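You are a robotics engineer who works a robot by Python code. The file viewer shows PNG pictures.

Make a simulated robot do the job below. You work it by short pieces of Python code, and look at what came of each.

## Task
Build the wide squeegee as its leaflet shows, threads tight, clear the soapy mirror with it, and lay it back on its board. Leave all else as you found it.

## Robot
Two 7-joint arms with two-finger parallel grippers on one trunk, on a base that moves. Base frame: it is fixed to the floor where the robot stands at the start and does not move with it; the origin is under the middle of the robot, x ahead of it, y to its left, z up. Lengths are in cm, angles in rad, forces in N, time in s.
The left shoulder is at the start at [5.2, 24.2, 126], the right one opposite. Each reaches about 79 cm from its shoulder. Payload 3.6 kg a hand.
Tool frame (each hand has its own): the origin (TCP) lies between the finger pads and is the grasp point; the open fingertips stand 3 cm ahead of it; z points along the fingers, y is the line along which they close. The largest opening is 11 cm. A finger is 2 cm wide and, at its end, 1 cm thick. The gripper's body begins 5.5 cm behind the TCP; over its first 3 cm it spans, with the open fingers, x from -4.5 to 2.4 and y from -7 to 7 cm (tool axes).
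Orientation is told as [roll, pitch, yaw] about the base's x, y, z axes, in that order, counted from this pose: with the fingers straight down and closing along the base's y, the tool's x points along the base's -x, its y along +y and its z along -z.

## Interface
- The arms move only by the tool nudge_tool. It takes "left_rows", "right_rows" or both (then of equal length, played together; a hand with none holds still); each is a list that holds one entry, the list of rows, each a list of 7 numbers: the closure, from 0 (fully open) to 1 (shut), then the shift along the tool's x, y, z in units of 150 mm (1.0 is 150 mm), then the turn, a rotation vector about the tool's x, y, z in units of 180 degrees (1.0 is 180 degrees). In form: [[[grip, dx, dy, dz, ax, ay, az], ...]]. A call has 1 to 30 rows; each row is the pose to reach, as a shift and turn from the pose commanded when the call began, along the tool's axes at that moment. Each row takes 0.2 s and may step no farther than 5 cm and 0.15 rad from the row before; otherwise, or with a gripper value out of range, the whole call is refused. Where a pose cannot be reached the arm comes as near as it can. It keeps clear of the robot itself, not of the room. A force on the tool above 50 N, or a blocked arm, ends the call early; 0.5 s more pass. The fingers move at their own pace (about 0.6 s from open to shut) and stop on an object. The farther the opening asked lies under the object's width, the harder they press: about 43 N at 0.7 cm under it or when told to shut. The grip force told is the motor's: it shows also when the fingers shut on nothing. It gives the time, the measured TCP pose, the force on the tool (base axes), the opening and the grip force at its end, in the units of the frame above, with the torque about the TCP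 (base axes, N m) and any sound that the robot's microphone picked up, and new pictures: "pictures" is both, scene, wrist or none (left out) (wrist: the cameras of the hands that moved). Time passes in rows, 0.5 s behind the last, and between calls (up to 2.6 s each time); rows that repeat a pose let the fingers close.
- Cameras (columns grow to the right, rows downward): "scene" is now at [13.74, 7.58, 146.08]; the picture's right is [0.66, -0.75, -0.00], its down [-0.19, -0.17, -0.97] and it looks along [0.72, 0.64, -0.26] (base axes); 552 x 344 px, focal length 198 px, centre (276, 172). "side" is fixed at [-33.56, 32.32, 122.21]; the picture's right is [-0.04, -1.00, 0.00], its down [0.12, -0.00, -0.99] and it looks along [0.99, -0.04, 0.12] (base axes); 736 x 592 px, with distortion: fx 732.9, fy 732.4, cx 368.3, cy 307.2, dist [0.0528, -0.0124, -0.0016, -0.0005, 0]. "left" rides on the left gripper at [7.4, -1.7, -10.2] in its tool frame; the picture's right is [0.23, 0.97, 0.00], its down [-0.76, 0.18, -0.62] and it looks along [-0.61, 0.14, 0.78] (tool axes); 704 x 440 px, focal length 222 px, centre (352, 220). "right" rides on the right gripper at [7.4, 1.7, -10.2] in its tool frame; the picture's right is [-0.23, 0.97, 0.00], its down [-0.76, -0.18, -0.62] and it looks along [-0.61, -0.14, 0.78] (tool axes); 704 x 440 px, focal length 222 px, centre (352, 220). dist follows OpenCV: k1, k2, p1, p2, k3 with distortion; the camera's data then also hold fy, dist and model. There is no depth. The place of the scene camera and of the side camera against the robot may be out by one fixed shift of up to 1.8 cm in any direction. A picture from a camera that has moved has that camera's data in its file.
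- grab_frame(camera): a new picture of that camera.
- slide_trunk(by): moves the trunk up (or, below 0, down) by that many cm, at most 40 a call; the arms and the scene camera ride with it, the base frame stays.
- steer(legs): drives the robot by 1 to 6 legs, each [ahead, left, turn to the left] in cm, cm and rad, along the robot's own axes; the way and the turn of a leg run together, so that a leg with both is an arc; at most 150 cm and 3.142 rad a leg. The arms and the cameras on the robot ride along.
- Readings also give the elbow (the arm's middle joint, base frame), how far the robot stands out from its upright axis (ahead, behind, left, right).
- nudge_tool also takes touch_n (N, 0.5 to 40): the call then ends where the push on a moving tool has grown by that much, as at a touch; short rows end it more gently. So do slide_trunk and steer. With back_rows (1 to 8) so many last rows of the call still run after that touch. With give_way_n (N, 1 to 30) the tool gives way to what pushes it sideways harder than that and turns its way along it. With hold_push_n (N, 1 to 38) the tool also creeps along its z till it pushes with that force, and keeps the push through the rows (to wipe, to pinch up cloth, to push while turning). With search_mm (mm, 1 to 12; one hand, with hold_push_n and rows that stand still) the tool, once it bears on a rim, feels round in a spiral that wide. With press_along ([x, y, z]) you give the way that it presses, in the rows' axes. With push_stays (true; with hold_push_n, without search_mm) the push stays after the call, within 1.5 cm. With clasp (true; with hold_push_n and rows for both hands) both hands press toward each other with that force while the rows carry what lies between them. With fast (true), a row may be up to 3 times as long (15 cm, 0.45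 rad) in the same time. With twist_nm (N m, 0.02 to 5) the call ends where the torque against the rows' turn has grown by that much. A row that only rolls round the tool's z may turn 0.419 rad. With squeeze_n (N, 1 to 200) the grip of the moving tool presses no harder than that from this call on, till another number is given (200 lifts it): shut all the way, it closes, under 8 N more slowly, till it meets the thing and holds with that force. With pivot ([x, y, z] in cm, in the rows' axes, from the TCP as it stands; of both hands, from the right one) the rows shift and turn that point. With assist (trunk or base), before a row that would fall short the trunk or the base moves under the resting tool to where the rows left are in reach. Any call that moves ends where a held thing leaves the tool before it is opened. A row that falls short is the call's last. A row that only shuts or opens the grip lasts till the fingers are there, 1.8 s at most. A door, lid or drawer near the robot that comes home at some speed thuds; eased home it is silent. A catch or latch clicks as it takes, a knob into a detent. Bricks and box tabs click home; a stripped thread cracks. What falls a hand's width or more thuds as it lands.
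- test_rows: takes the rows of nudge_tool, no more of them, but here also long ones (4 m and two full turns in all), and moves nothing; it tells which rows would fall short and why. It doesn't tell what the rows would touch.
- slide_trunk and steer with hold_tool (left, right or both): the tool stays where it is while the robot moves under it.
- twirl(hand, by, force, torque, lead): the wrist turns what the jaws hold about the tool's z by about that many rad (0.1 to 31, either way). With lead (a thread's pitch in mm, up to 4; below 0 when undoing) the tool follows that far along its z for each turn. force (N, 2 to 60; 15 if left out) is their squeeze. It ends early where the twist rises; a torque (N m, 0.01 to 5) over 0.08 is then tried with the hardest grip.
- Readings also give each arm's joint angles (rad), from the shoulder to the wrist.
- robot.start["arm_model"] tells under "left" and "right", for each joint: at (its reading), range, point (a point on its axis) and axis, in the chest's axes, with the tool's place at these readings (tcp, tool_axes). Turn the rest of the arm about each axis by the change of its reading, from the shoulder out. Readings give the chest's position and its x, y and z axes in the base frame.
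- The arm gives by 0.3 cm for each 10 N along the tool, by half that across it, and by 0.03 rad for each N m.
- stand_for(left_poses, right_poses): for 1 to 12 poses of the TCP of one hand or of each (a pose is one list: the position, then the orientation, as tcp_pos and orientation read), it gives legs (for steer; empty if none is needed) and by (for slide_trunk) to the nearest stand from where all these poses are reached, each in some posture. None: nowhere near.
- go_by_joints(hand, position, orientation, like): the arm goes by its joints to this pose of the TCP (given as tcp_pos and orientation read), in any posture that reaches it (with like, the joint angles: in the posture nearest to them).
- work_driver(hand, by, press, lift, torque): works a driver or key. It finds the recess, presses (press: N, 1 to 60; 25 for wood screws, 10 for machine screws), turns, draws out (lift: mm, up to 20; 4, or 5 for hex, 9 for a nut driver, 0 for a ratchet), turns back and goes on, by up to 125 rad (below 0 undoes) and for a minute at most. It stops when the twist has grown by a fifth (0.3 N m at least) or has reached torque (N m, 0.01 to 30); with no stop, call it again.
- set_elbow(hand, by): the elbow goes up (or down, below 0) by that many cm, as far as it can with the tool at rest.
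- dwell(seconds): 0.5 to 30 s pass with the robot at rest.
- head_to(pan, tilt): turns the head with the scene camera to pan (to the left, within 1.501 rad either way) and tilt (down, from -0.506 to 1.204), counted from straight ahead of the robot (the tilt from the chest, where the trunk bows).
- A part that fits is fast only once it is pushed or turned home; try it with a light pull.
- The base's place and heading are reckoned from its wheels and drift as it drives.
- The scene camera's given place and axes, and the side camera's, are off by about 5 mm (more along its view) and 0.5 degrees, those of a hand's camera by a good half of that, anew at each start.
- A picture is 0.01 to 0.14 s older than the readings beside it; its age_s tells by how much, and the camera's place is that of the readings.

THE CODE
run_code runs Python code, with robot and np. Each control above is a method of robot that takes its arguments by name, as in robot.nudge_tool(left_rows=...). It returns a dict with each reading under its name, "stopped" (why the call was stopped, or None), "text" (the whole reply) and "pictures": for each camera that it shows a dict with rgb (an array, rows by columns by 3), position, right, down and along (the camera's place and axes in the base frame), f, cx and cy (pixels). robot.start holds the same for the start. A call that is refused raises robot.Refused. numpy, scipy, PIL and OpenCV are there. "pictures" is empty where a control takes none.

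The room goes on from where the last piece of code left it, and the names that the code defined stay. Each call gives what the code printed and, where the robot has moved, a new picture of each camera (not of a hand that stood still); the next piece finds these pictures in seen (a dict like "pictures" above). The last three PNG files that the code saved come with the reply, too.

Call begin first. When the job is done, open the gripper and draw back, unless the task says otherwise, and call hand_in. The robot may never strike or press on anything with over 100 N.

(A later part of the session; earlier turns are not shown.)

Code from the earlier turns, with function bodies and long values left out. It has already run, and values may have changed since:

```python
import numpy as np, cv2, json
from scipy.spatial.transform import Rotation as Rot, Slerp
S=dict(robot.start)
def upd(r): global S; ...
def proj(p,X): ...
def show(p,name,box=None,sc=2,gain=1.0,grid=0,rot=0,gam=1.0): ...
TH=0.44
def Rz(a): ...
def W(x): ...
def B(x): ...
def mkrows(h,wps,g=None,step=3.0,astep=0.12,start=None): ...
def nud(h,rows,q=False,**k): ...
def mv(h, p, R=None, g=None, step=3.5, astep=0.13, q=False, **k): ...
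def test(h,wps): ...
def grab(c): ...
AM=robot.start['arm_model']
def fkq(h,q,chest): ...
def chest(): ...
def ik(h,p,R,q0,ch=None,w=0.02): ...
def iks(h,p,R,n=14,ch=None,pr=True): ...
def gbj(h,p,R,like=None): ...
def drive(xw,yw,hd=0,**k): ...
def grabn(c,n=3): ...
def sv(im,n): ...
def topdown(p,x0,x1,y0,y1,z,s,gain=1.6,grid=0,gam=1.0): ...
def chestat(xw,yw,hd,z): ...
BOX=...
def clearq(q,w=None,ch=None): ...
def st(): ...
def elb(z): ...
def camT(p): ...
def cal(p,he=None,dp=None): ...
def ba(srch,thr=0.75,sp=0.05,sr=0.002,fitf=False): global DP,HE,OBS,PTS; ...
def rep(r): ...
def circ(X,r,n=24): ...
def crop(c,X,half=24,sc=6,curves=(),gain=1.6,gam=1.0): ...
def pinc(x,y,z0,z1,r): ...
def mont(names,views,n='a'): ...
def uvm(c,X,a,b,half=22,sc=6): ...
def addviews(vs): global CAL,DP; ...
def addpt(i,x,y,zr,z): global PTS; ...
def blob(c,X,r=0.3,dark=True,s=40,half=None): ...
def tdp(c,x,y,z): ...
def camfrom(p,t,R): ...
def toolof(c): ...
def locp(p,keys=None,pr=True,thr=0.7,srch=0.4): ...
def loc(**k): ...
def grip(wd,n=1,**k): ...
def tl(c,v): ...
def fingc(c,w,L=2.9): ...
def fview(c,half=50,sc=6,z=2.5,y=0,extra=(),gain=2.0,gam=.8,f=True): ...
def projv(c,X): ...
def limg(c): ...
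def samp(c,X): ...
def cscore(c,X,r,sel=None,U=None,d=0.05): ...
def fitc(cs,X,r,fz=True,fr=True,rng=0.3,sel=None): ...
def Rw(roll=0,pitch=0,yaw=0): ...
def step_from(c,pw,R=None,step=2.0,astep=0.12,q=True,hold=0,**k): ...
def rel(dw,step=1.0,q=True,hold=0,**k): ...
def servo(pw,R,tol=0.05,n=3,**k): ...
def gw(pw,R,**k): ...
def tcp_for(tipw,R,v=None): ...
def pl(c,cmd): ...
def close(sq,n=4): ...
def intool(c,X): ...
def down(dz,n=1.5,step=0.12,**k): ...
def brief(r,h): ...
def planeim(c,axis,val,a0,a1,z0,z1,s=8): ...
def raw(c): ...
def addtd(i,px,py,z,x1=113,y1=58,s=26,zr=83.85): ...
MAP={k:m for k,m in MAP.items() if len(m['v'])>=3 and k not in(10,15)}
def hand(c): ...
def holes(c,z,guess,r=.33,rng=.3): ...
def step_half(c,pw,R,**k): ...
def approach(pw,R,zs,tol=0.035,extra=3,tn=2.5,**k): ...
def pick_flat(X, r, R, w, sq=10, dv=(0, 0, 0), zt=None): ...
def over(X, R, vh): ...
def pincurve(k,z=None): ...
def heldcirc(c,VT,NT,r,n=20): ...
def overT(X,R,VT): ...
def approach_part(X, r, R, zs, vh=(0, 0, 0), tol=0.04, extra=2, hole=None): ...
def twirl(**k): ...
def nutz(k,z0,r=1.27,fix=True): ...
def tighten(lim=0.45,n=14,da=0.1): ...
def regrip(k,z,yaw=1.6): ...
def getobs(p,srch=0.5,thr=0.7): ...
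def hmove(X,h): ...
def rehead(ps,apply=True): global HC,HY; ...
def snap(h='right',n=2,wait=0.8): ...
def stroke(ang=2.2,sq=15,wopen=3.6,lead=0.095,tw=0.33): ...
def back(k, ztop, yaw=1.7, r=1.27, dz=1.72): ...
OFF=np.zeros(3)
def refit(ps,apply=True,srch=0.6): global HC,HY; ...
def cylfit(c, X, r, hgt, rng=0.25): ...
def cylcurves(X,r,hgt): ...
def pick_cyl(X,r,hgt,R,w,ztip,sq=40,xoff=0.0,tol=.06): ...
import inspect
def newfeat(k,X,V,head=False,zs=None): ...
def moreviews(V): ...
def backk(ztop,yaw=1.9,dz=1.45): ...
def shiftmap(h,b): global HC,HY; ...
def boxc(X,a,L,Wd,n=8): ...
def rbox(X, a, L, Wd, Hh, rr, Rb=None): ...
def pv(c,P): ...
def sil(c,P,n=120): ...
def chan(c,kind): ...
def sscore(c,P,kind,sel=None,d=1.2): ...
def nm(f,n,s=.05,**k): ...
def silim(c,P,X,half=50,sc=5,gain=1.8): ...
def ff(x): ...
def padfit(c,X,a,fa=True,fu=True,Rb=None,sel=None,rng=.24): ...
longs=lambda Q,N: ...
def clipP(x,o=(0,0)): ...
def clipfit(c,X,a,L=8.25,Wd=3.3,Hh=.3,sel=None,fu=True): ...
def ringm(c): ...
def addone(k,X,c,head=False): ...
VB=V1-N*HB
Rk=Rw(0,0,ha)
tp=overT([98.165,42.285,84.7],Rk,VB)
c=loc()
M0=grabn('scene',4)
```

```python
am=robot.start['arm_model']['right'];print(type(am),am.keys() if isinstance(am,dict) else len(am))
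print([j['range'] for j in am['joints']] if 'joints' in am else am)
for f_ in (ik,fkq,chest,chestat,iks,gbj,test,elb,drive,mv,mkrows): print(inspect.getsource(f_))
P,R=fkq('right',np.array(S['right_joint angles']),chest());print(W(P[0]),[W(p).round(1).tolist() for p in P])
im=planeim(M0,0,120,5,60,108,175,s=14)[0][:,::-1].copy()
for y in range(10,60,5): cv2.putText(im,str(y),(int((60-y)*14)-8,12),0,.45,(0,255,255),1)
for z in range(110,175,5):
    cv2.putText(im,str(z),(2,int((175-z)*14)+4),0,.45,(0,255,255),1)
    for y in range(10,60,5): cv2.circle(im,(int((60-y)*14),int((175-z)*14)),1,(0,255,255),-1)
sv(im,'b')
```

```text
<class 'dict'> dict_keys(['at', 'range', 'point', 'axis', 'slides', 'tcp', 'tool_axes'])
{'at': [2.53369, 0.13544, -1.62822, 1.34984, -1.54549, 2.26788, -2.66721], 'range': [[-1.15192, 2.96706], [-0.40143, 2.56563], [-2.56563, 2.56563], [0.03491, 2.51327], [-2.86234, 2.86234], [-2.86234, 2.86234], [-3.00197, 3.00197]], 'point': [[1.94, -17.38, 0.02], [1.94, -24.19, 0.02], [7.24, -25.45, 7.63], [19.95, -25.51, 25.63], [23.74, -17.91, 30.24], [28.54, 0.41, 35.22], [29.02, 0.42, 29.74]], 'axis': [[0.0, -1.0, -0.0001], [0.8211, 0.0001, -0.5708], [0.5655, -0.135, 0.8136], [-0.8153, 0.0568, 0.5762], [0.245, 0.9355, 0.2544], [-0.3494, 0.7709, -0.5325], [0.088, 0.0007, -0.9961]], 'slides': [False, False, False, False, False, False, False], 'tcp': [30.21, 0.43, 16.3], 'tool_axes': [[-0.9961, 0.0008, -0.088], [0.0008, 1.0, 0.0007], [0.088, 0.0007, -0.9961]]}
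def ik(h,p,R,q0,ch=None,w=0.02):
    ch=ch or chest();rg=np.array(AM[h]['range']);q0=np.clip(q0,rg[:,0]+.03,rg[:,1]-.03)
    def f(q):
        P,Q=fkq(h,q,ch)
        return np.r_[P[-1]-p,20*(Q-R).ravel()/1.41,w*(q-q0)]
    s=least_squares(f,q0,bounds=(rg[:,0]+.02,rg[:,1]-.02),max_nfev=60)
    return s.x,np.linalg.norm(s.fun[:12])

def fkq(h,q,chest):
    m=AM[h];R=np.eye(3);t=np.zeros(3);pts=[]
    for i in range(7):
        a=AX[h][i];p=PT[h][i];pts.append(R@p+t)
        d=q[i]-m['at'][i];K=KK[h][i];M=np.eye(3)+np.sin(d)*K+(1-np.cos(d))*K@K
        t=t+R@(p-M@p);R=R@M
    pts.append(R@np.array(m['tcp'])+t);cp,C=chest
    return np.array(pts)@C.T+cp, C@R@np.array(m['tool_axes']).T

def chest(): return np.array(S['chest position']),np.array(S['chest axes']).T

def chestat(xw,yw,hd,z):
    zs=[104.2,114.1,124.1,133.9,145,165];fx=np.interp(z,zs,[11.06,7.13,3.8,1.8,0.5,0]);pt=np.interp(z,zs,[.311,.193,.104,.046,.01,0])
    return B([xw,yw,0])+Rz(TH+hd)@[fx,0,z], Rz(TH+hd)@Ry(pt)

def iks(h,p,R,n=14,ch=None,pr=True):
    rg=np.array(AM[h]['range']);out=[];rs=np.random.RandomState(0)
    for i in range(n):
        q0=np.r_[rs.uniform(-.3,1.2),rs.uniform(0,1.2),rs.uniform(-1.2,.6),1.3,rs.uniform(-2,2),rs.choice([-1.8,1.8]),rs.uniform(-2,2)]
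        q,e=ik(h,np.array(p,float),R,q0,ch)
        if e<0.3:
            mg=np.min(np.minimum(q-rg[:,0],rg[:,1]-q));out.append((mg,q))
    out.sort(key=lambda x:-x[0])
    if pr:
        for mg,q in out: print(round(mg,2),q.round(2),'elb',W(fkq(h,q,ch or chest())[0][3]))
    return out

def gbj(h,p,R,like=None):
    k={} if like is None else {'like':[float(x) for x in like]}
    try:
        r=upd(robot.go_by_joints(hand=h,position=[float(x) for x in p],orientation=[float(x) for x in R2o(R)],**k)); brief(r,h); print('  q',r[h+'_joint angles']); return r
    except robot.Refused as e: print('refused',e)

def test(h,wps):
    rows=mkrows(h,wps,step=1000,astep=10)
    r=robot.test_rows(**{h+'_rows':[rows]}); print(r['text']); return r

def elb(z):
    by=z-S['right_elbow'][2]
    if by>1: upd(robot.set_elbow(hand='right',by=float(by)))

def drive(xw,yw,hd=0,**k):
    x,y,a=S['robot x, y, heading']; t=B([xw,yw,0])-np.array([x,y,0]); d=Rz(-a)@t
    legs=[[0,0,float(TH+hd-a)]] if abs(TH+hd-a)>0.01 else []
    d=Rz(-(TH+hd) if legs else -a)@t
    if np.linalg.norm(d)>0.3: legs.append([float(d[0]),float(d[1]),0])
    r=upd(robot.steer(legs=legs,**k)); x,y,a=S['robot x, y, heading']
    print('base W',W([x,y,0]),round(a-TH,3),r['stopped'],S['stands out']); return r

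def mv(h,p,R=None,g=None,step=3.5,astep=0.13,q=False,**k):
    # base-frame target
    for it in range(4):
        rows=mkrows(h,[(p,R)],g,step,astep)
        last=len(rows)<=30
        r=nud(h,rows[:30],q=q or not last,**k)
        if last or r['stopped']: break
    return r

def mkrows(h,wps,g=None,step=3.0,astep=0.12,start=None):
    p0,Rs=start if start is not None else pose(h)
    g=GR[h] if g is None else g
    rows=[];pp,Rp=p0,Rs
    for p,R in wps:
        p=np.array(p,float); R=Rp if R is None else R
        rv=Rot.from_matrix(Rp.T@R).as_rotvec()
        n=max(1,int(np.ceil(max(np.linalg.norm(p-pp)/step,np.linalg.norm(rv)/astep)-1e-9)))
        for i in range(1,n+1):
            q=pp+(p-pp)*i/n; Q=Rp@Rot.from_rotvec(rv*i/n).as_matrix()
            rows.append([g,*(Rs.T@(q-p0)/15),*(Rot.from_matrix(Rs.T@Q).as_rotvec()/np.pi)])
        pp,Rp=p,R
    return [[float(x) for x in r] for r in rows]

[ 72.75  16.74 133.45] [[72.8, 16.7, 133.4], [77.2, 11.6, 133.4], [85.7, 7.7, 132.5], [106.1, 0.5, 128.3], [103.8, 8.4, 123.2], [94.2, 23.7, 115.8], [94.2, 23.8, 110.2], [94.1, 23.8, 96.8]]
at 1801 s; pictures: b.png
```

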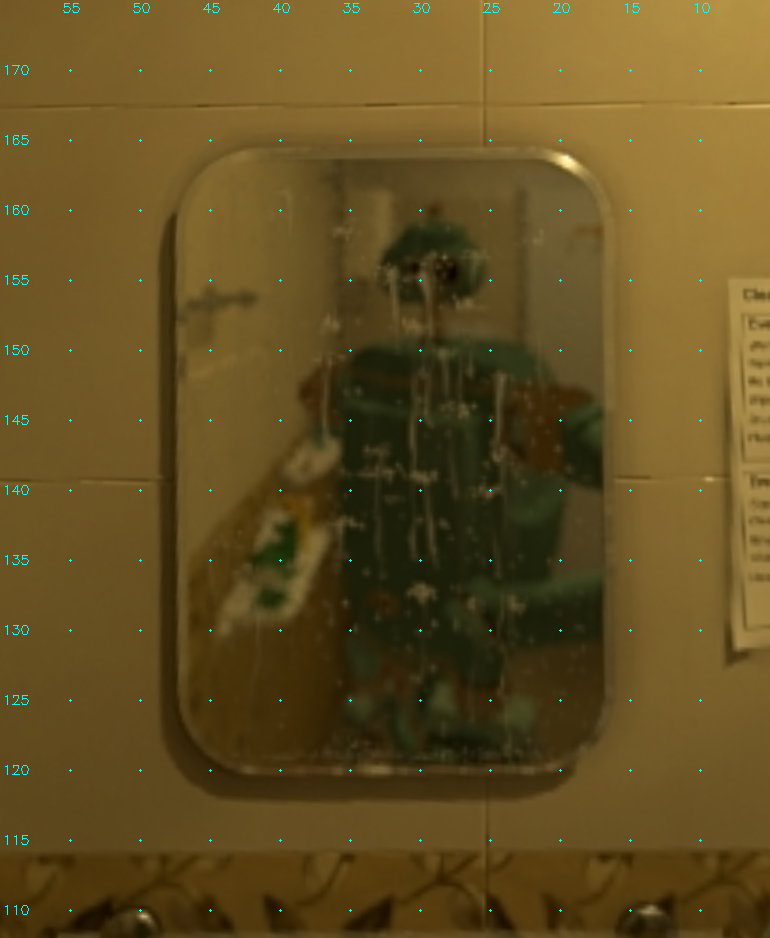

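```python
def sim(wps,q=None,ch=None,pr=True,w=None):
    ch=ch or chest();q=np.array(S['right_joint angles']) if q is None else np.array(q)
    P,R=fkq('right',q,ch);p0,Rs=P[-1],R;out=[];rg=np.array(AM['right']['range'])
    for pw,Rr in wps:
        p=B(pw);R=Rz(TH)@Rr;rv=Rot.from_matrix(Rs.T@R).as_rotvec();n=max(1,int(max(np.linalg.norm(p-p0)/4,np.linalg.norm(rv)/.25)));best=(99,'','');err=0
        for i in range(1,n+1):
            q,e=ik('right',p0+(p-p0)*i/n,Rs@Rot.from_rotvec(rv*i/n).as_matrix(),q,ch=ch,w=.3);best=min(best,clearq(q,w=w,ch=ch));err=max(err,e)
        p0,Rs=p,R;mg=np.min(np.minimum(q-rg[:,0],rg[:,1]-q));out.append((best,err,mg,q))
        if pr: print(np.round(pw,1),'clr',best,'err %.2f mg %.2f'%(err,mg),q.round(2),'elb',W(fkq('right',q,ch)[0][3]).round(0))
    return out
wps=[([97,38,104],Rw(0,-.2,0.2)),([103,42,116],Rw(0,-.6,0.1)),([110,42,124],Rw(0,-.9,0)),([110,42,142],Rw(0,-.9,0)),([110,40,160],Rw(0,-.9,0)),([110,22,160],Rw(0,-.9,0))]
o=sim(wps)
r=robot.test_rows(right_rows=[mkrows('right',[(B(p),Rz(TH)@R) for p,R in wps],step=1000,astep=10)]);print(r['text'])
```

```text
[ 97  38 104] clr (5.1, 'upper', 'wallF') err 0.00 mg 0.30 [ 1.61  0.71 -1.96  2.21  1.62 -1.63  2.59] elb [108.  14. 132.]
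[103  42 116] clr (5.2, 'upper', 'wallF') err 0.00 mg 0.15 [ 1.95  0.58 -1.99  2.18  1.79 -1.92  2.85] elb [107.  18. 141.]
[110  42 124] clr (7.2, 'upper', 'wallF') err 0.00 mg 0.11 [ 2.12  0.57 -2.06  2.09  1.8  -2.1   2.89] elb [106.  17. 145.]
[110  42 142] clr (8.3, 'fing', 'wallF') err 0.00 mg 0.41 [ 2.43  0.57 -1.91  1.86  2.18 -2.24  2.59] elb [102.  14. 153.]
[110  40 160] clr (8.3, 'fing', 'wallF') err 0.00 mg 0.33 [ 2.63  0.43 -1.81  1.32  2.42 -2.46  2.26] elb [ 96.  14. 158.]
[110  22 160] clr (8.3, 'fing', 'wallF') err 0.00 mg 0.02 [ 2.95  0.88 -1.91  1.72  2.65 -2.67  2.31] elb [ 97.  -1. 154.]
every row is in reach
at 1801 s; pictures: scene, side
```

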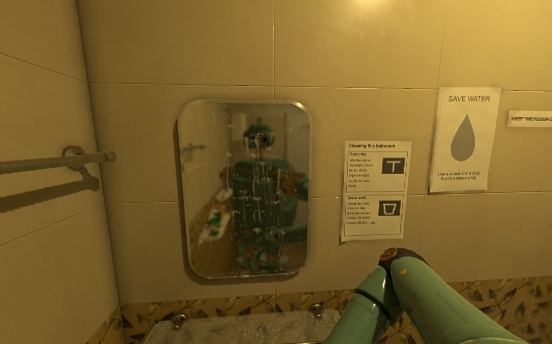

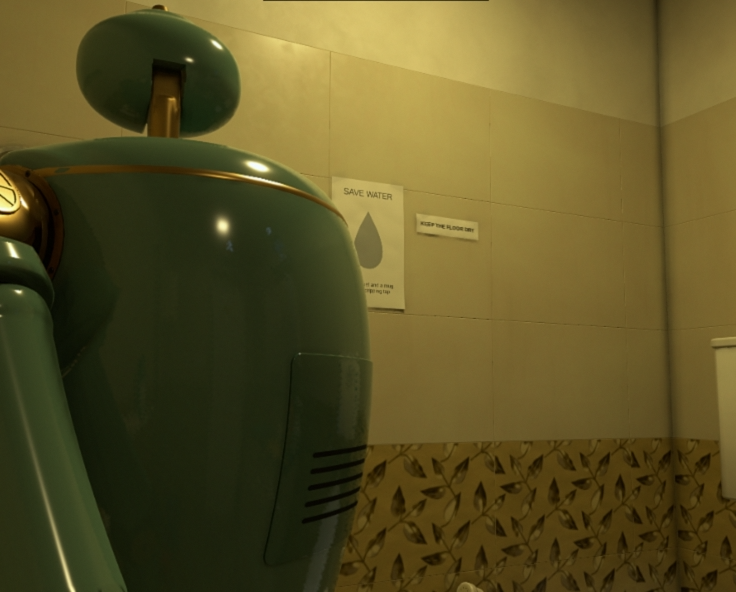

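```python
MV=[]
gw(*wps[0]);gw(*wps[1])
def shot():
    p=snap(n=3);t1,R1=toolof(cal(p));c=camfrom(p,(t1+p['tcp'])/2,Rot.from_matrix([R1,p['R']]).mean().as_matrix());c['tw']=Rz(-TH)@c['t'];c['Rw']=Rz(-TH)@c['Rt'];return c
for p,R in (([110,44,124],Rw(0,-.9,0.1)),([110,42,144],Rw(0,-.9,0.1)),([110,38,163],Rw(0,-.9,0.1))):
    gw(p,R);MV.append(shot());st()
for c,n in zip(MV,'abc'): show(c,n,sc=1.8,gain=1.5,rot=2)
```

```text
tcp [110.28  44.12 124.04] [ 0.001 -0.896  0.1  ] F [ 0.12  0.72 -0.6 ] w 11.0 elb [106.18  17.1  144.72] q [ 2.09  0.59 -2.02  2.07  1.71 -2.03  2.75] (7.5, 'fing', 'wallF')
tcp [109.9   41.84 144.09] [-0.001 -0.907  0.105] F [ 0.48  0.55 -0.5 ] w 11.0 elb [101.76  12.3  153.05] q [ 2.46  0.62 -1.86  1.87  2.14 -2.18  2.44] (7.8, 'fing', 'wallF')
tcp [109.92  38.18 162.97] [-0.005 -0.896  0.102] F [-0.02  0.67 -0.5 ] w 11.0 elb [ 95.71  12.65 158.58] q [ 2.68  0.47 -1.78  1.29  2.41 -2.43  2.09] (7.9, 'fing', 'wallF')
at 1811 s; pictures: scene, right, side, a.png, b.png, c.png
```

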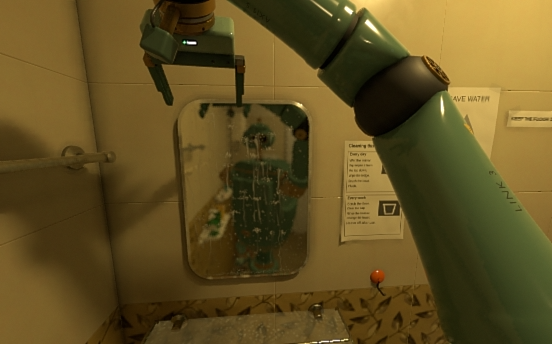

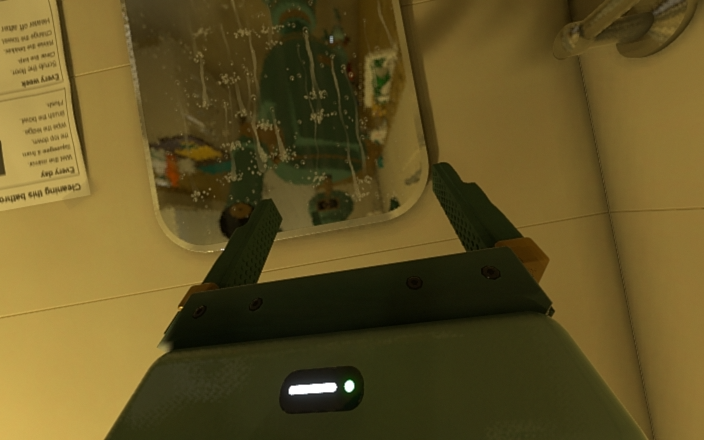

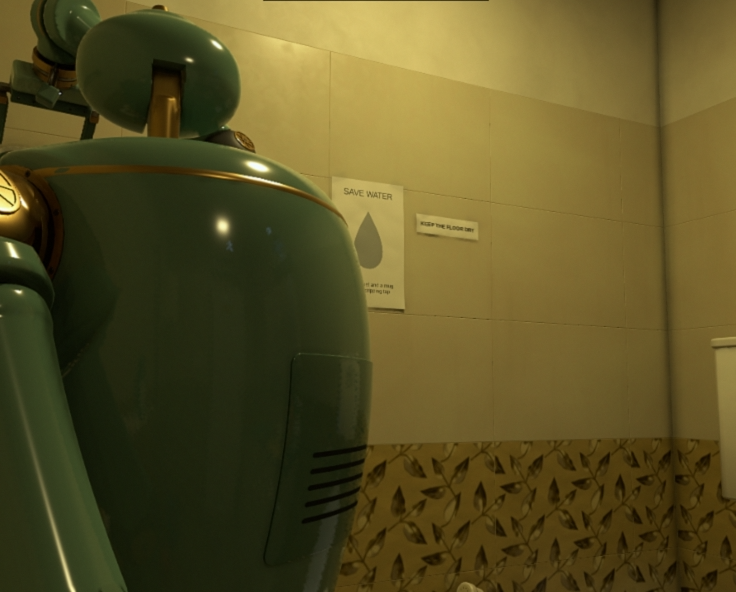

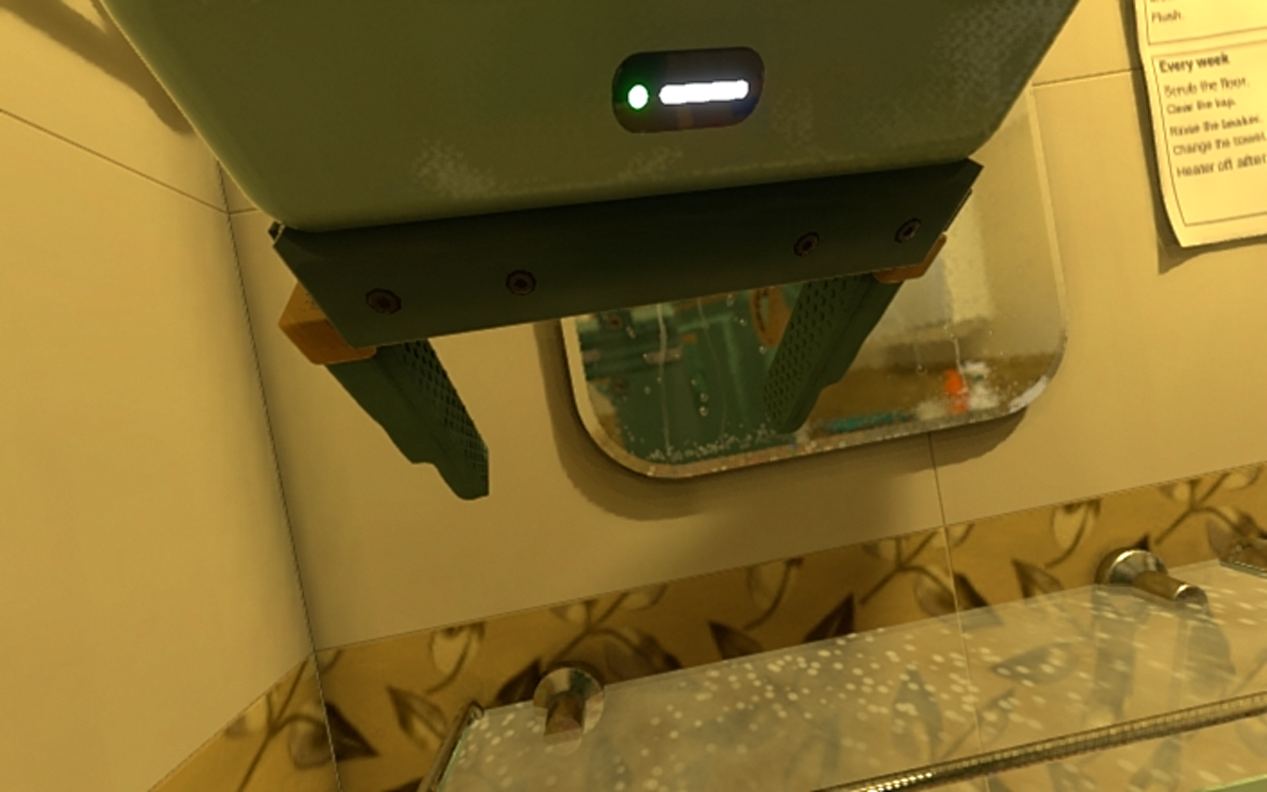

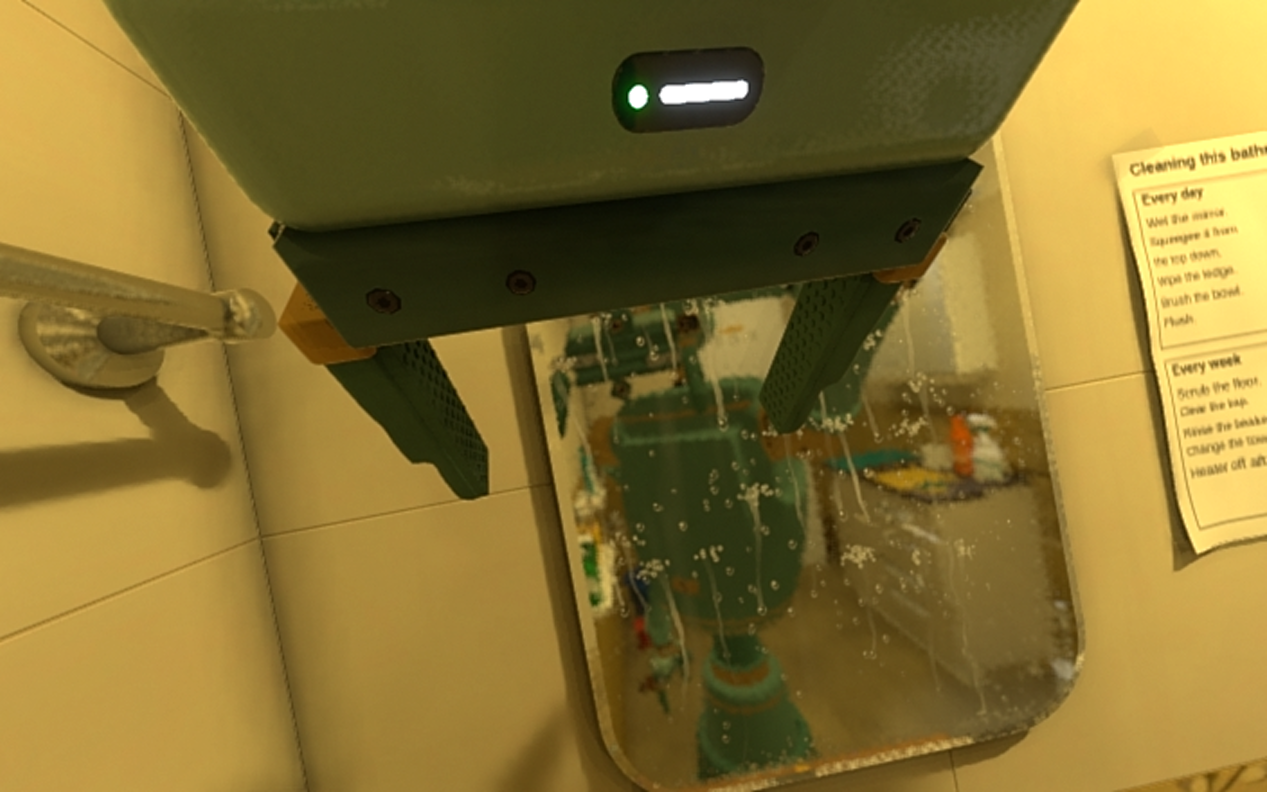

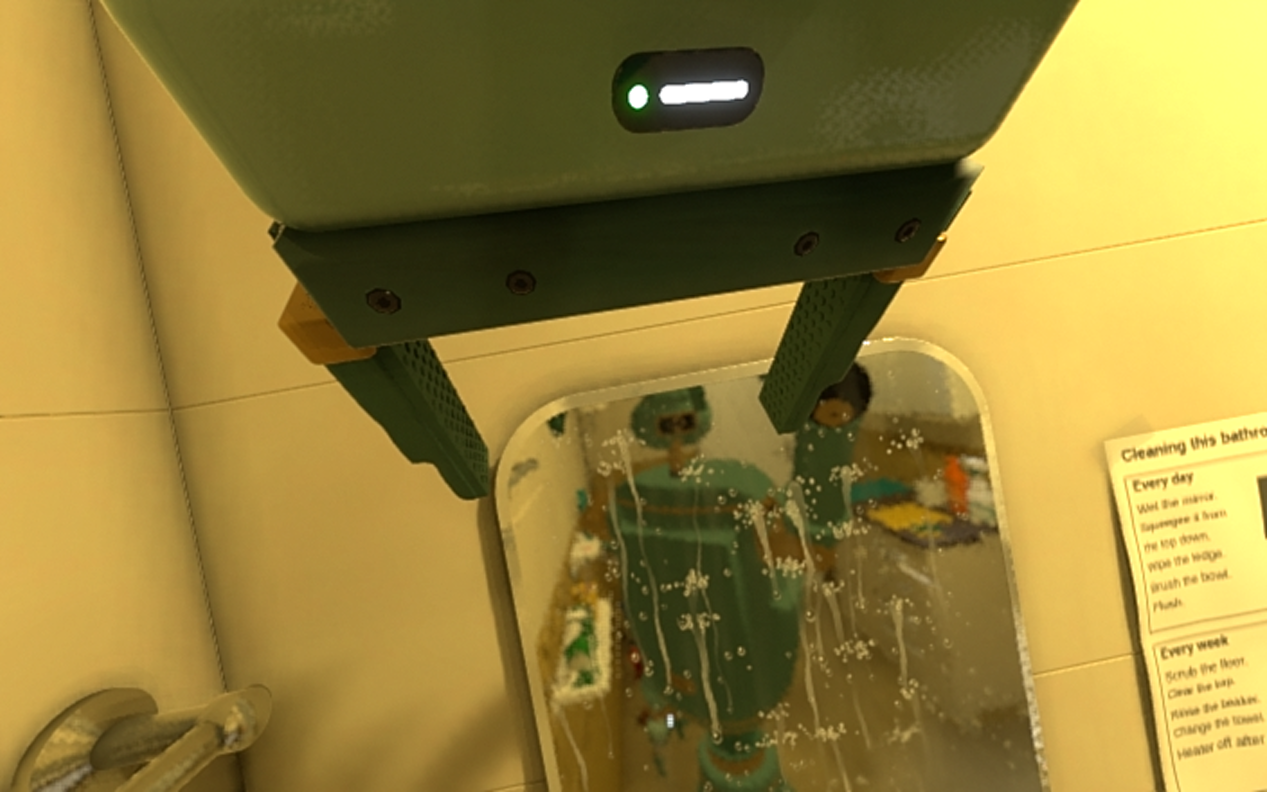

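```python
for p,R in (([110,27,160],Rw(0,-.9,0.1)),([110,27,142],Rw(0,-.9,0.1))):
    gw(p,R);MV.append(shot());st()
def mim(c,xv,s=14,y0=10,y1=54,z0=114,z1=170):
    im,m=planeim(c,0,xv,y0,y1,z0,z1,s=s);return im[:,::-1].copy(),m[:,::-1].copy()
def hpf(im):
    g=im.astype('f4').min(2);return g-cv2.medianBlur(g.astype('u1'),9)
for a,b in ((1,2),(2,3),(1,4),(3,4)):
    out=[]
    for xv in np.arange(118.5,122.6,.1):
        A,ma=mim(MV[a],xv,10,19,45,123,162);Bm,mb=mim(MV[b],xv,10,19,45,123,162);k=(ma==0)&(mb==0)&(A.sum(2)>0)&(Bm.sum(2)>0)
        u,v=np.clip(hpf(A),0,99)[k],np.clip(hpf(Bm),0,99)[k];out.append((round(float(np.corrcoef(u,v)[0,1]),3),round(xv,2)))
    print(a,b,sorted(out)[-3:])
def mgrid(im,s=14,y0=10,y1=54,z0=114,z1=170,gain=1.5):
    im=np.clip(im*gain,0,255).astype('u1')
    for y in range(15,55,5): cv2.putText(im,str(y),(int((y1-y)*s)-8,12),0,.45,(0,255,255),1)
    for z in range(115,170,5):
        cv2.putText(im,str(z),(2,int((z1-z)*s)+4),0,.45,(0,255,255),1)
        for y in range(15,55,5): cv2.circle(im,(int((y1-y)*s),int((z1-z)*s)),1,(0,255,255),-1)
    return im
xv=sorted(out)[-1][1]
sv(np.hstack([mgrid(mim(MV[i],xv)[0]) for i in (2,3)]),'a');sv(np.hstack([mgrid(mim(MV[i],xv)[0]) for i in (1,4)]),'b')
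```

```text
tcp [110.02  26.87 159.72] [ 0.002 -0.903  0.102] F [ 0.12  0.72 -0.3 ] w 11.0 elb [ 97.04   1.97 155.27] q [ 2.85  0.82 -1.84  1.68  2.51 -2.49  2.16] (7.8, 'fing', 'wallF')
tcp [109.91  26.98 142.07] [ 0.002 -0.903  0.102] F [ 0.23 -0.22 -0.6 ] w 11.0 elb [101.51  -1.95 147.4 ] q [ 2.67  1.09 -1.94  2.28  2.23 -2.3   2.42] (7.8, 'fing', 'wallF')
1 2 [(0.378, np.float64(120.6)), (0.396, np.float64(120.4)), (0.417, np.float64(120.5))]
2 3 [(0.532, np.float64(120.7)), (0.549, np.float64(120.5)), (0.581, np.float64(120.6))]
1 4 [(0.449, np.float64(120.4)), (0.478, np.float64(120.6)), (0.523, np.float64(120.5))]
3 4 [(0.62, np.float64(120.3)), (0.651, np.float64(120.5)), (0.692, np.float64(120.4))]
at 1816 s; pictures: scene, right, side, a.png, b.png
```

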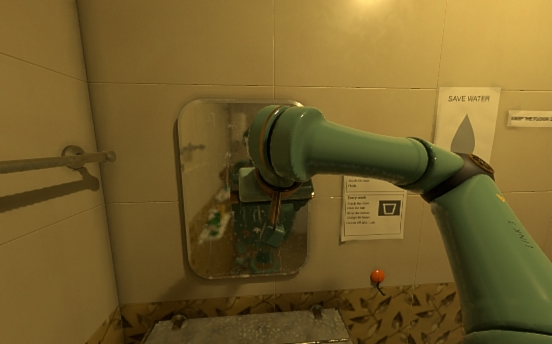

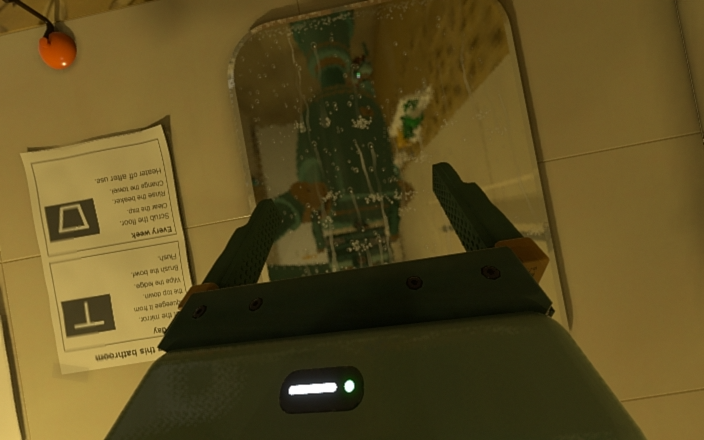

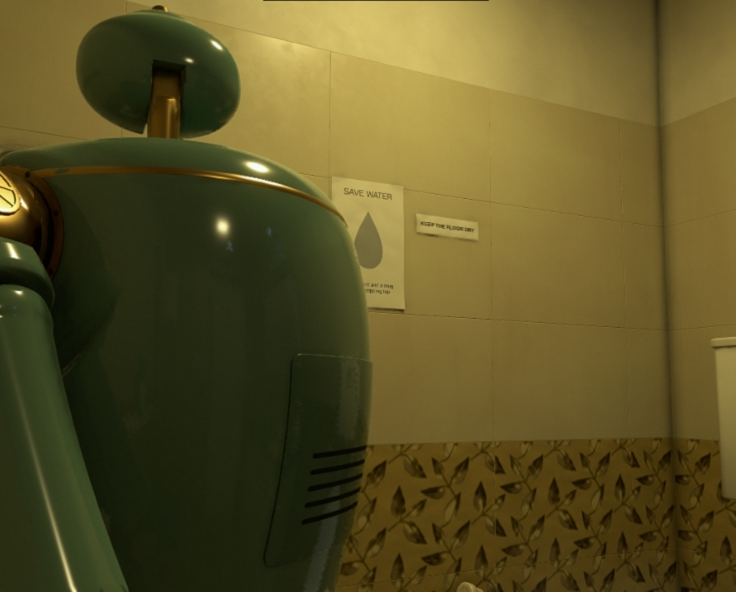

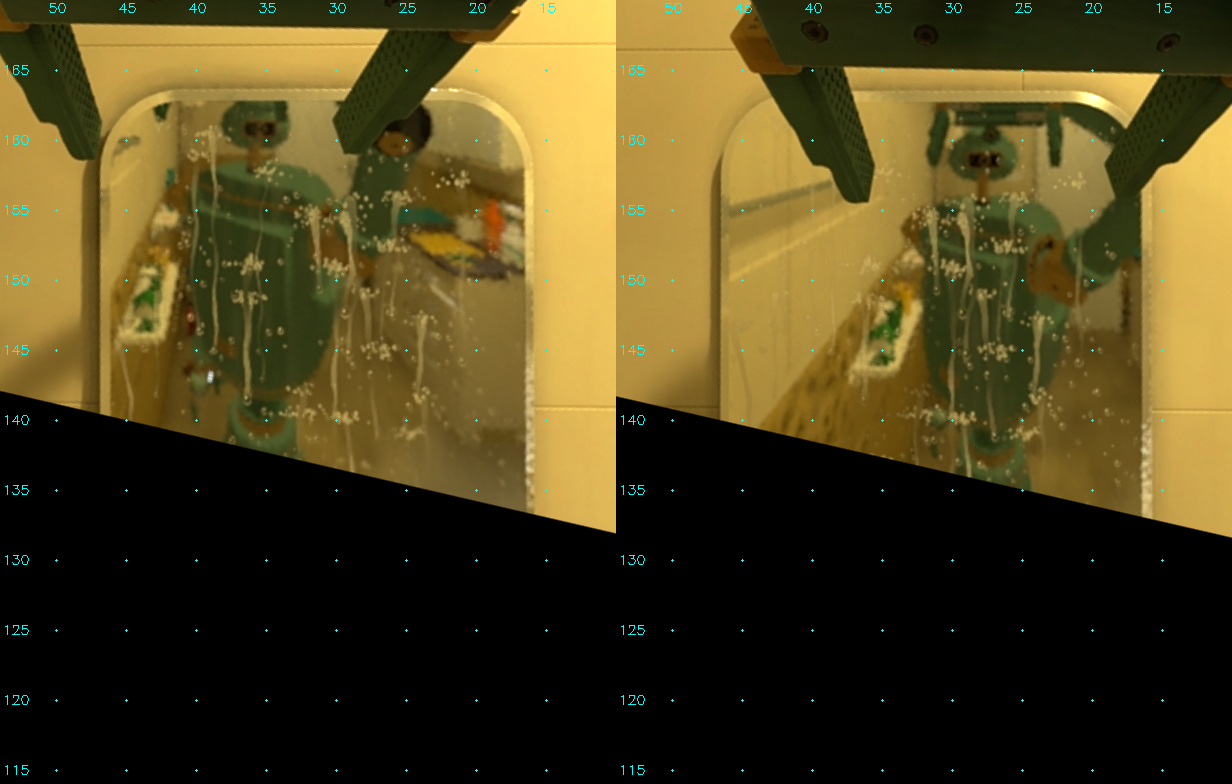

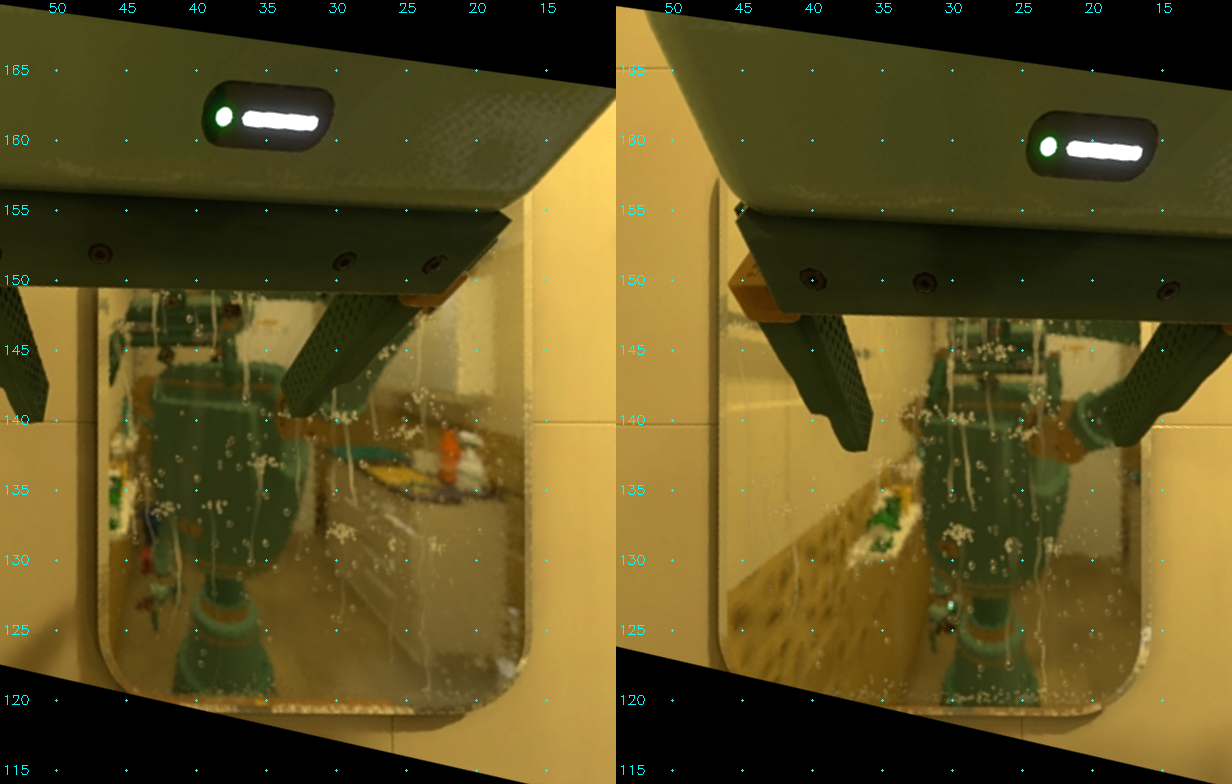

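```python
XM=120.5
BOX['wallF']=([120.5,-100,116],[140,100,250])
BOX['rail']=([55,57,148],[118,66,156])
def thz(z): return float(np.interp(z,[119.5,132,170],[.92,.65,.65]))
def wpose(y,z,th,L=14.3,h=2.85,off=0,phi=0):
    u=np.array([np.sin(th),0,np.cos(th)]);n=np.array([-np.cos(th),0,np.sin(th)])
    return np.array([XM-off,y,z])-L*u+h*n,Rw(0,-(np.pi/2-th)-phi,0)
q0=np.array(S['right_joint angles'])
for xb,zc in ((58.7,133.5),(58.7,145),(51.7,133.5),(51.7,145),(48,145)):
    ch=chestat(xb,27.4,.72,zc);res=[]
    for y in (35,27.8):
        o=sim([wpose(y,z,thz(z)) for z in (163,155,147,139,132,125,119.5)],q=q0,ch=ch,pr=False,w=2.4)
        Q=np.array([x[3] for x in o]);print(xb,zc,y,'clr',min(x[0] for x in o),'err %.2f'%max(x[1] for x in o),'mg',np.round([x[2] for x in o],2),'min',Q.min(0).round(2),'max',Q.max(0).round(2))
```

```text
58.7 133.5 35 clr (3.7, 'fing', 'glass') err 0.02 mg [0.24 0.33 0.3  0.14 0.02 0.06 0.12] min [ 2.02  0.65 -2.27  1.77  1.6  -2.36  2.4 ] max [ 2.72  0.77 -1.92  2.34  2.4  -1.83  2.98]
58.7 133.5 27.8 clr (3.7, 'fing', 'glass') err 1.11 mg [0.11 0.19 0.14 0.02 0.02 0.02 0.03] min [ 2.    0.85 -2.23  1.93  1.52 -2.44  2.39] max [ 2.86  1.06 -1.97  2.49  2.47 -1.95  2.93]
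58.7 145 35 clr (3.7, 'fing', 'glass') err 0.37 mg [0.41 0.27 0.12 0.02 0.02 0.13 0.24] min [ 1.15  0.72 -2.24  2.06  1.24 -2.47  2.59] max [ 2.52  0.84 -1.65  2.28  2.18 -2.05  2.98]
58.7 145 27.8 clr (3.7, 'fing', 'glass') err 0.04 mg [0.28 0.12 0.03 0.02 0.02 0.1  0.19] min [ 1.39  0.97 -2.28  2.23  1.12 -2.31  2.56] max [ 2.64  1.05 -2.    2.48  2.23 -1.88  2.98]
51.7 133.5 35 clr (3.7, 'fing', 'glass') err 0.00 mg [0.4  0.49 0.49 0.38 0.34 0.37 0.41] min [ 1.88  0.71 -2.08  1.61  1.51 -2.31  2.19] max [ 2.56  0.91 -1.84  2.17  2.18 -1.79  2.66]
51.7 133.5 27.8 clr (3.7, 'fing', 'glass') err 0.00 mg [0.3  0.39 0.32 0.21 0.17 0.19 0.23] min [ 1.95  0.91 -2.15  1.77  1.41 -2.38  2.17] max [ 2.67  1.17 -1.86  2.34  2.23 -1.78  2.56]
51.7 145 35 clr (3.7, 'fing', 'glass') err 0.00 mg [0.59 0.48 0.41 0.32 0.24 0.31 0.39] min [ 1.6   0.79 -2.18  1.89  1.2  -2.16  2.34] max [ 2.37  0.88 -1.92  2.1   1.97 -1.57  2.76]
51.7 145 27.8 clr (3.7, 'fing', 'glass') err 0.00 mg [0.46 0.31 0.23 0.23 0.3  0.31 0.31] min [ 1.64  1.01 -2.26  2.05  1.06 -2.22  2.29] max [ 2.47  1.14 -1.94  2.28  1.99 -1.54  2.7 ]
48 145 35 clr (3.7, 'fing', 'glass') err 0.00 mg [0.66 0.6  0.53 0.48 0.4  0.43 0.44] min [ 1.58  0.81 -2.14  1.78  1.14 -2.08  2.2 ] max [ 2.31  0.91 -1.9   1.99  1.86 -1.47  2.6 ]
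48 145 27.8 clr (3.7, 'fing', 'glass') err 0.00 mg [0.56 0.43 0.35 0.36 0.36 0.35 0.35] min [ 1.63  1.03 -2.22  1.94  1.02 -2.12  2.14] max [ 2.4   1.16 -1.92  2.16  1.87 -1.43  2.54]
at 1816 s; pictures: none, as the robot has not moved
```

```python
gw([108,38,130],Rw(0,-.8,0.15));gw([103,42,116],Rw(0,-.6,0.2));gw([97,40,103],Rw(0,-.2,0.5));gw([98,42,97],Rw(0,0,1.2));grip(5,3)
cpre=loc();st()
M1=grabn('scene',4)
r=upd(robot.head_to(pan=1.5,tilt=0.9));show(r['pictures']['scene'],'a',sc=2,gain=1.6)
show(grab('left'),'b',sc=1.5,gain=1.8)
r=upd(robot.head_to(pan=-0.62,tilt=0.35));print(OFF)
```

```text
loc [97.68 41.86 96.82] [0.003 0.007 1.195] read [97.6  41.73 96.84] n 6 / 8 med 0.6499999999999999
tcp [97.6  41.73 96.84] [0.003 0.007 1.194] F [-0.26 -0.32 -0.1 ] w 5.04 elb [107.34  17.24 127.69] q [ 1.42  0.61 -1.92  1.86  1.68 -1.4   1.25] (4.3, 'body', 'glass')
[0. 0. 0.]
at 1832 s; pictures: scene, right, side, a.png, b.png
```

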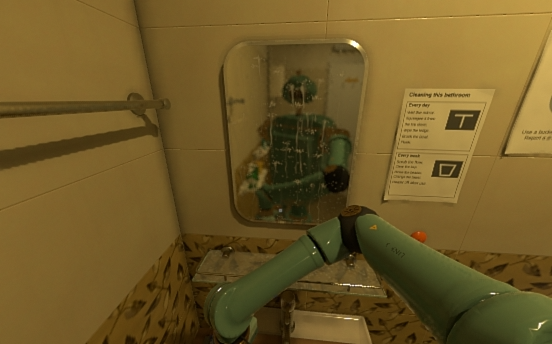

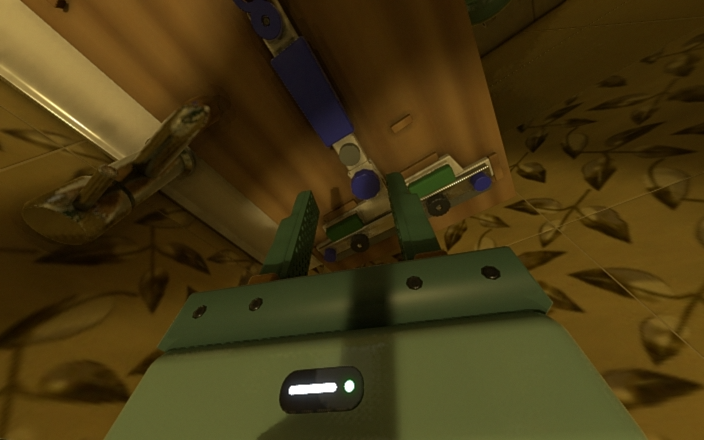

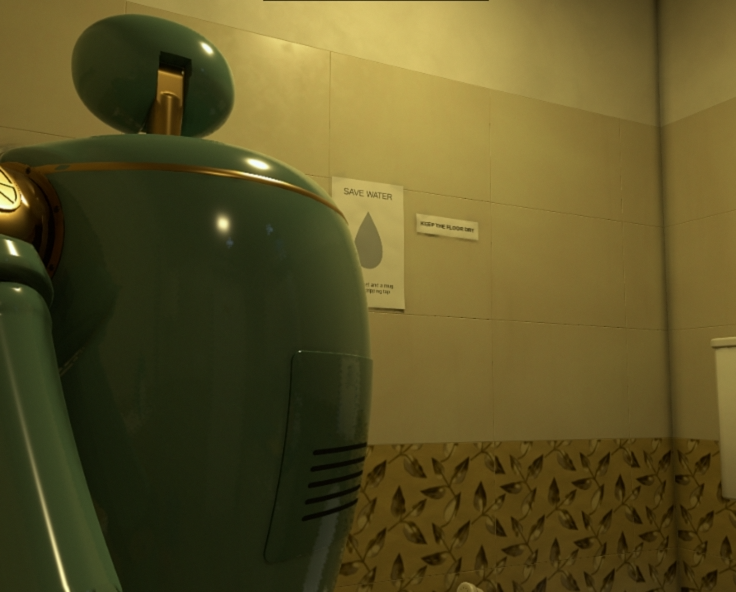

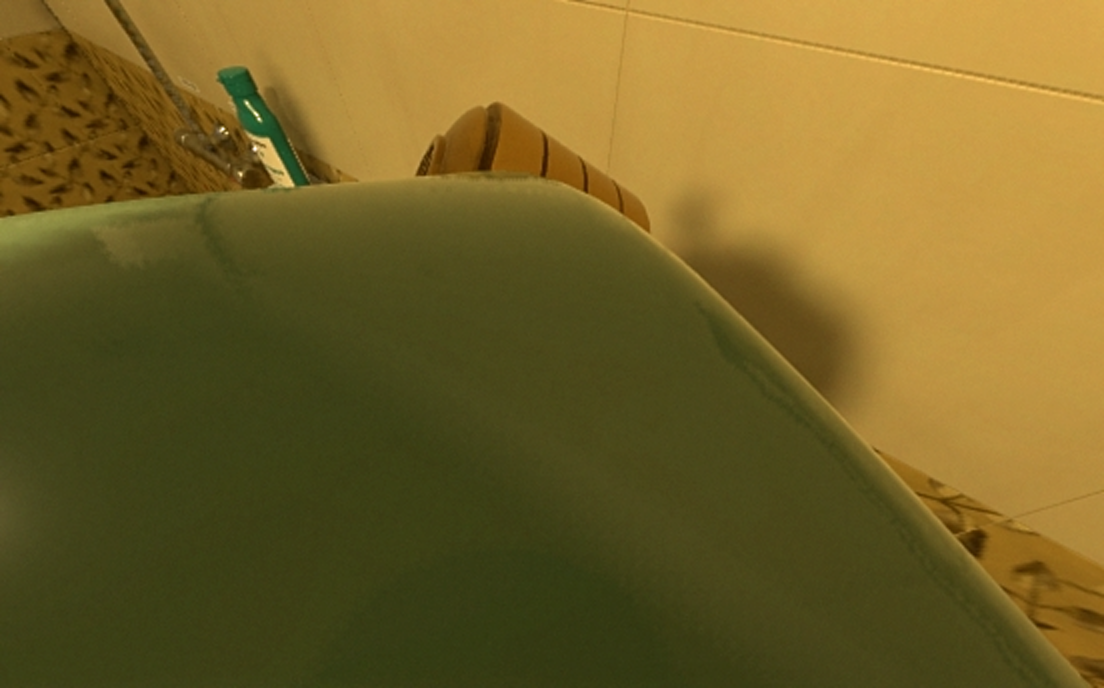

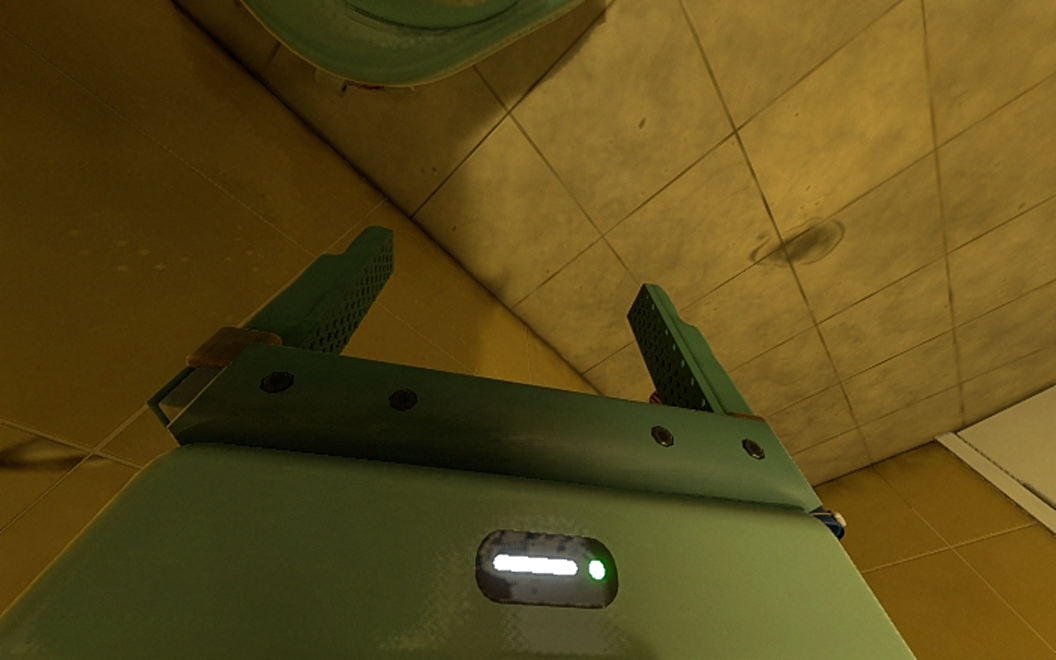

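```python
x,y,a=S['robot x, y, heading'];b0=W([x,y,0]);print(b0,a-TH)
d=Rz(-a)@B([-8,-1,0]);r=upd(robot.steer(legs=[[float(d[0]),float(d[1]),0]]));print(r['stopped'],S['robot x, y, heading'])
x,y,a=S['robot x, y, heading'];print(W([x,y,0]),a-TH)
Rk=Rw(0,0,1.55);V=[];grip(6,2)
for p in ([98.3,47,92.5],[95.3,45,91.5],[101.3,46,91.5]):
    gw(p,Rk);V.append(snap())
refit(V,srch=1.0,apply=False);st()
```

```text
[58.71 27.39  0.  ] 0.72
None [34.26, 45.28, 1.154]
[50.28 26.37  0.  ] 0.714
head [-0.208 -0.202  0.006] board [-0.093 -0.116 -0.002] [9, 6, 12] [[-0.0, -0.01, -0.03], [0.04, 0.04, 0.06], [-0.04, -0.03, -0.06]]
tcp [101.36  45.99  91.36] [-0.002 -0.002  1.557] F [ 0.32 -0.48 -0.2 ] w 6.01 elb [ 96.74  20.5  123.21] q [ 1.27  0.45 -1.77  1.17  1.77 -1.33  0.33] (4.0, 'wrist', 'glass')
at 1839 s; pictures: scene, right, left, side
```

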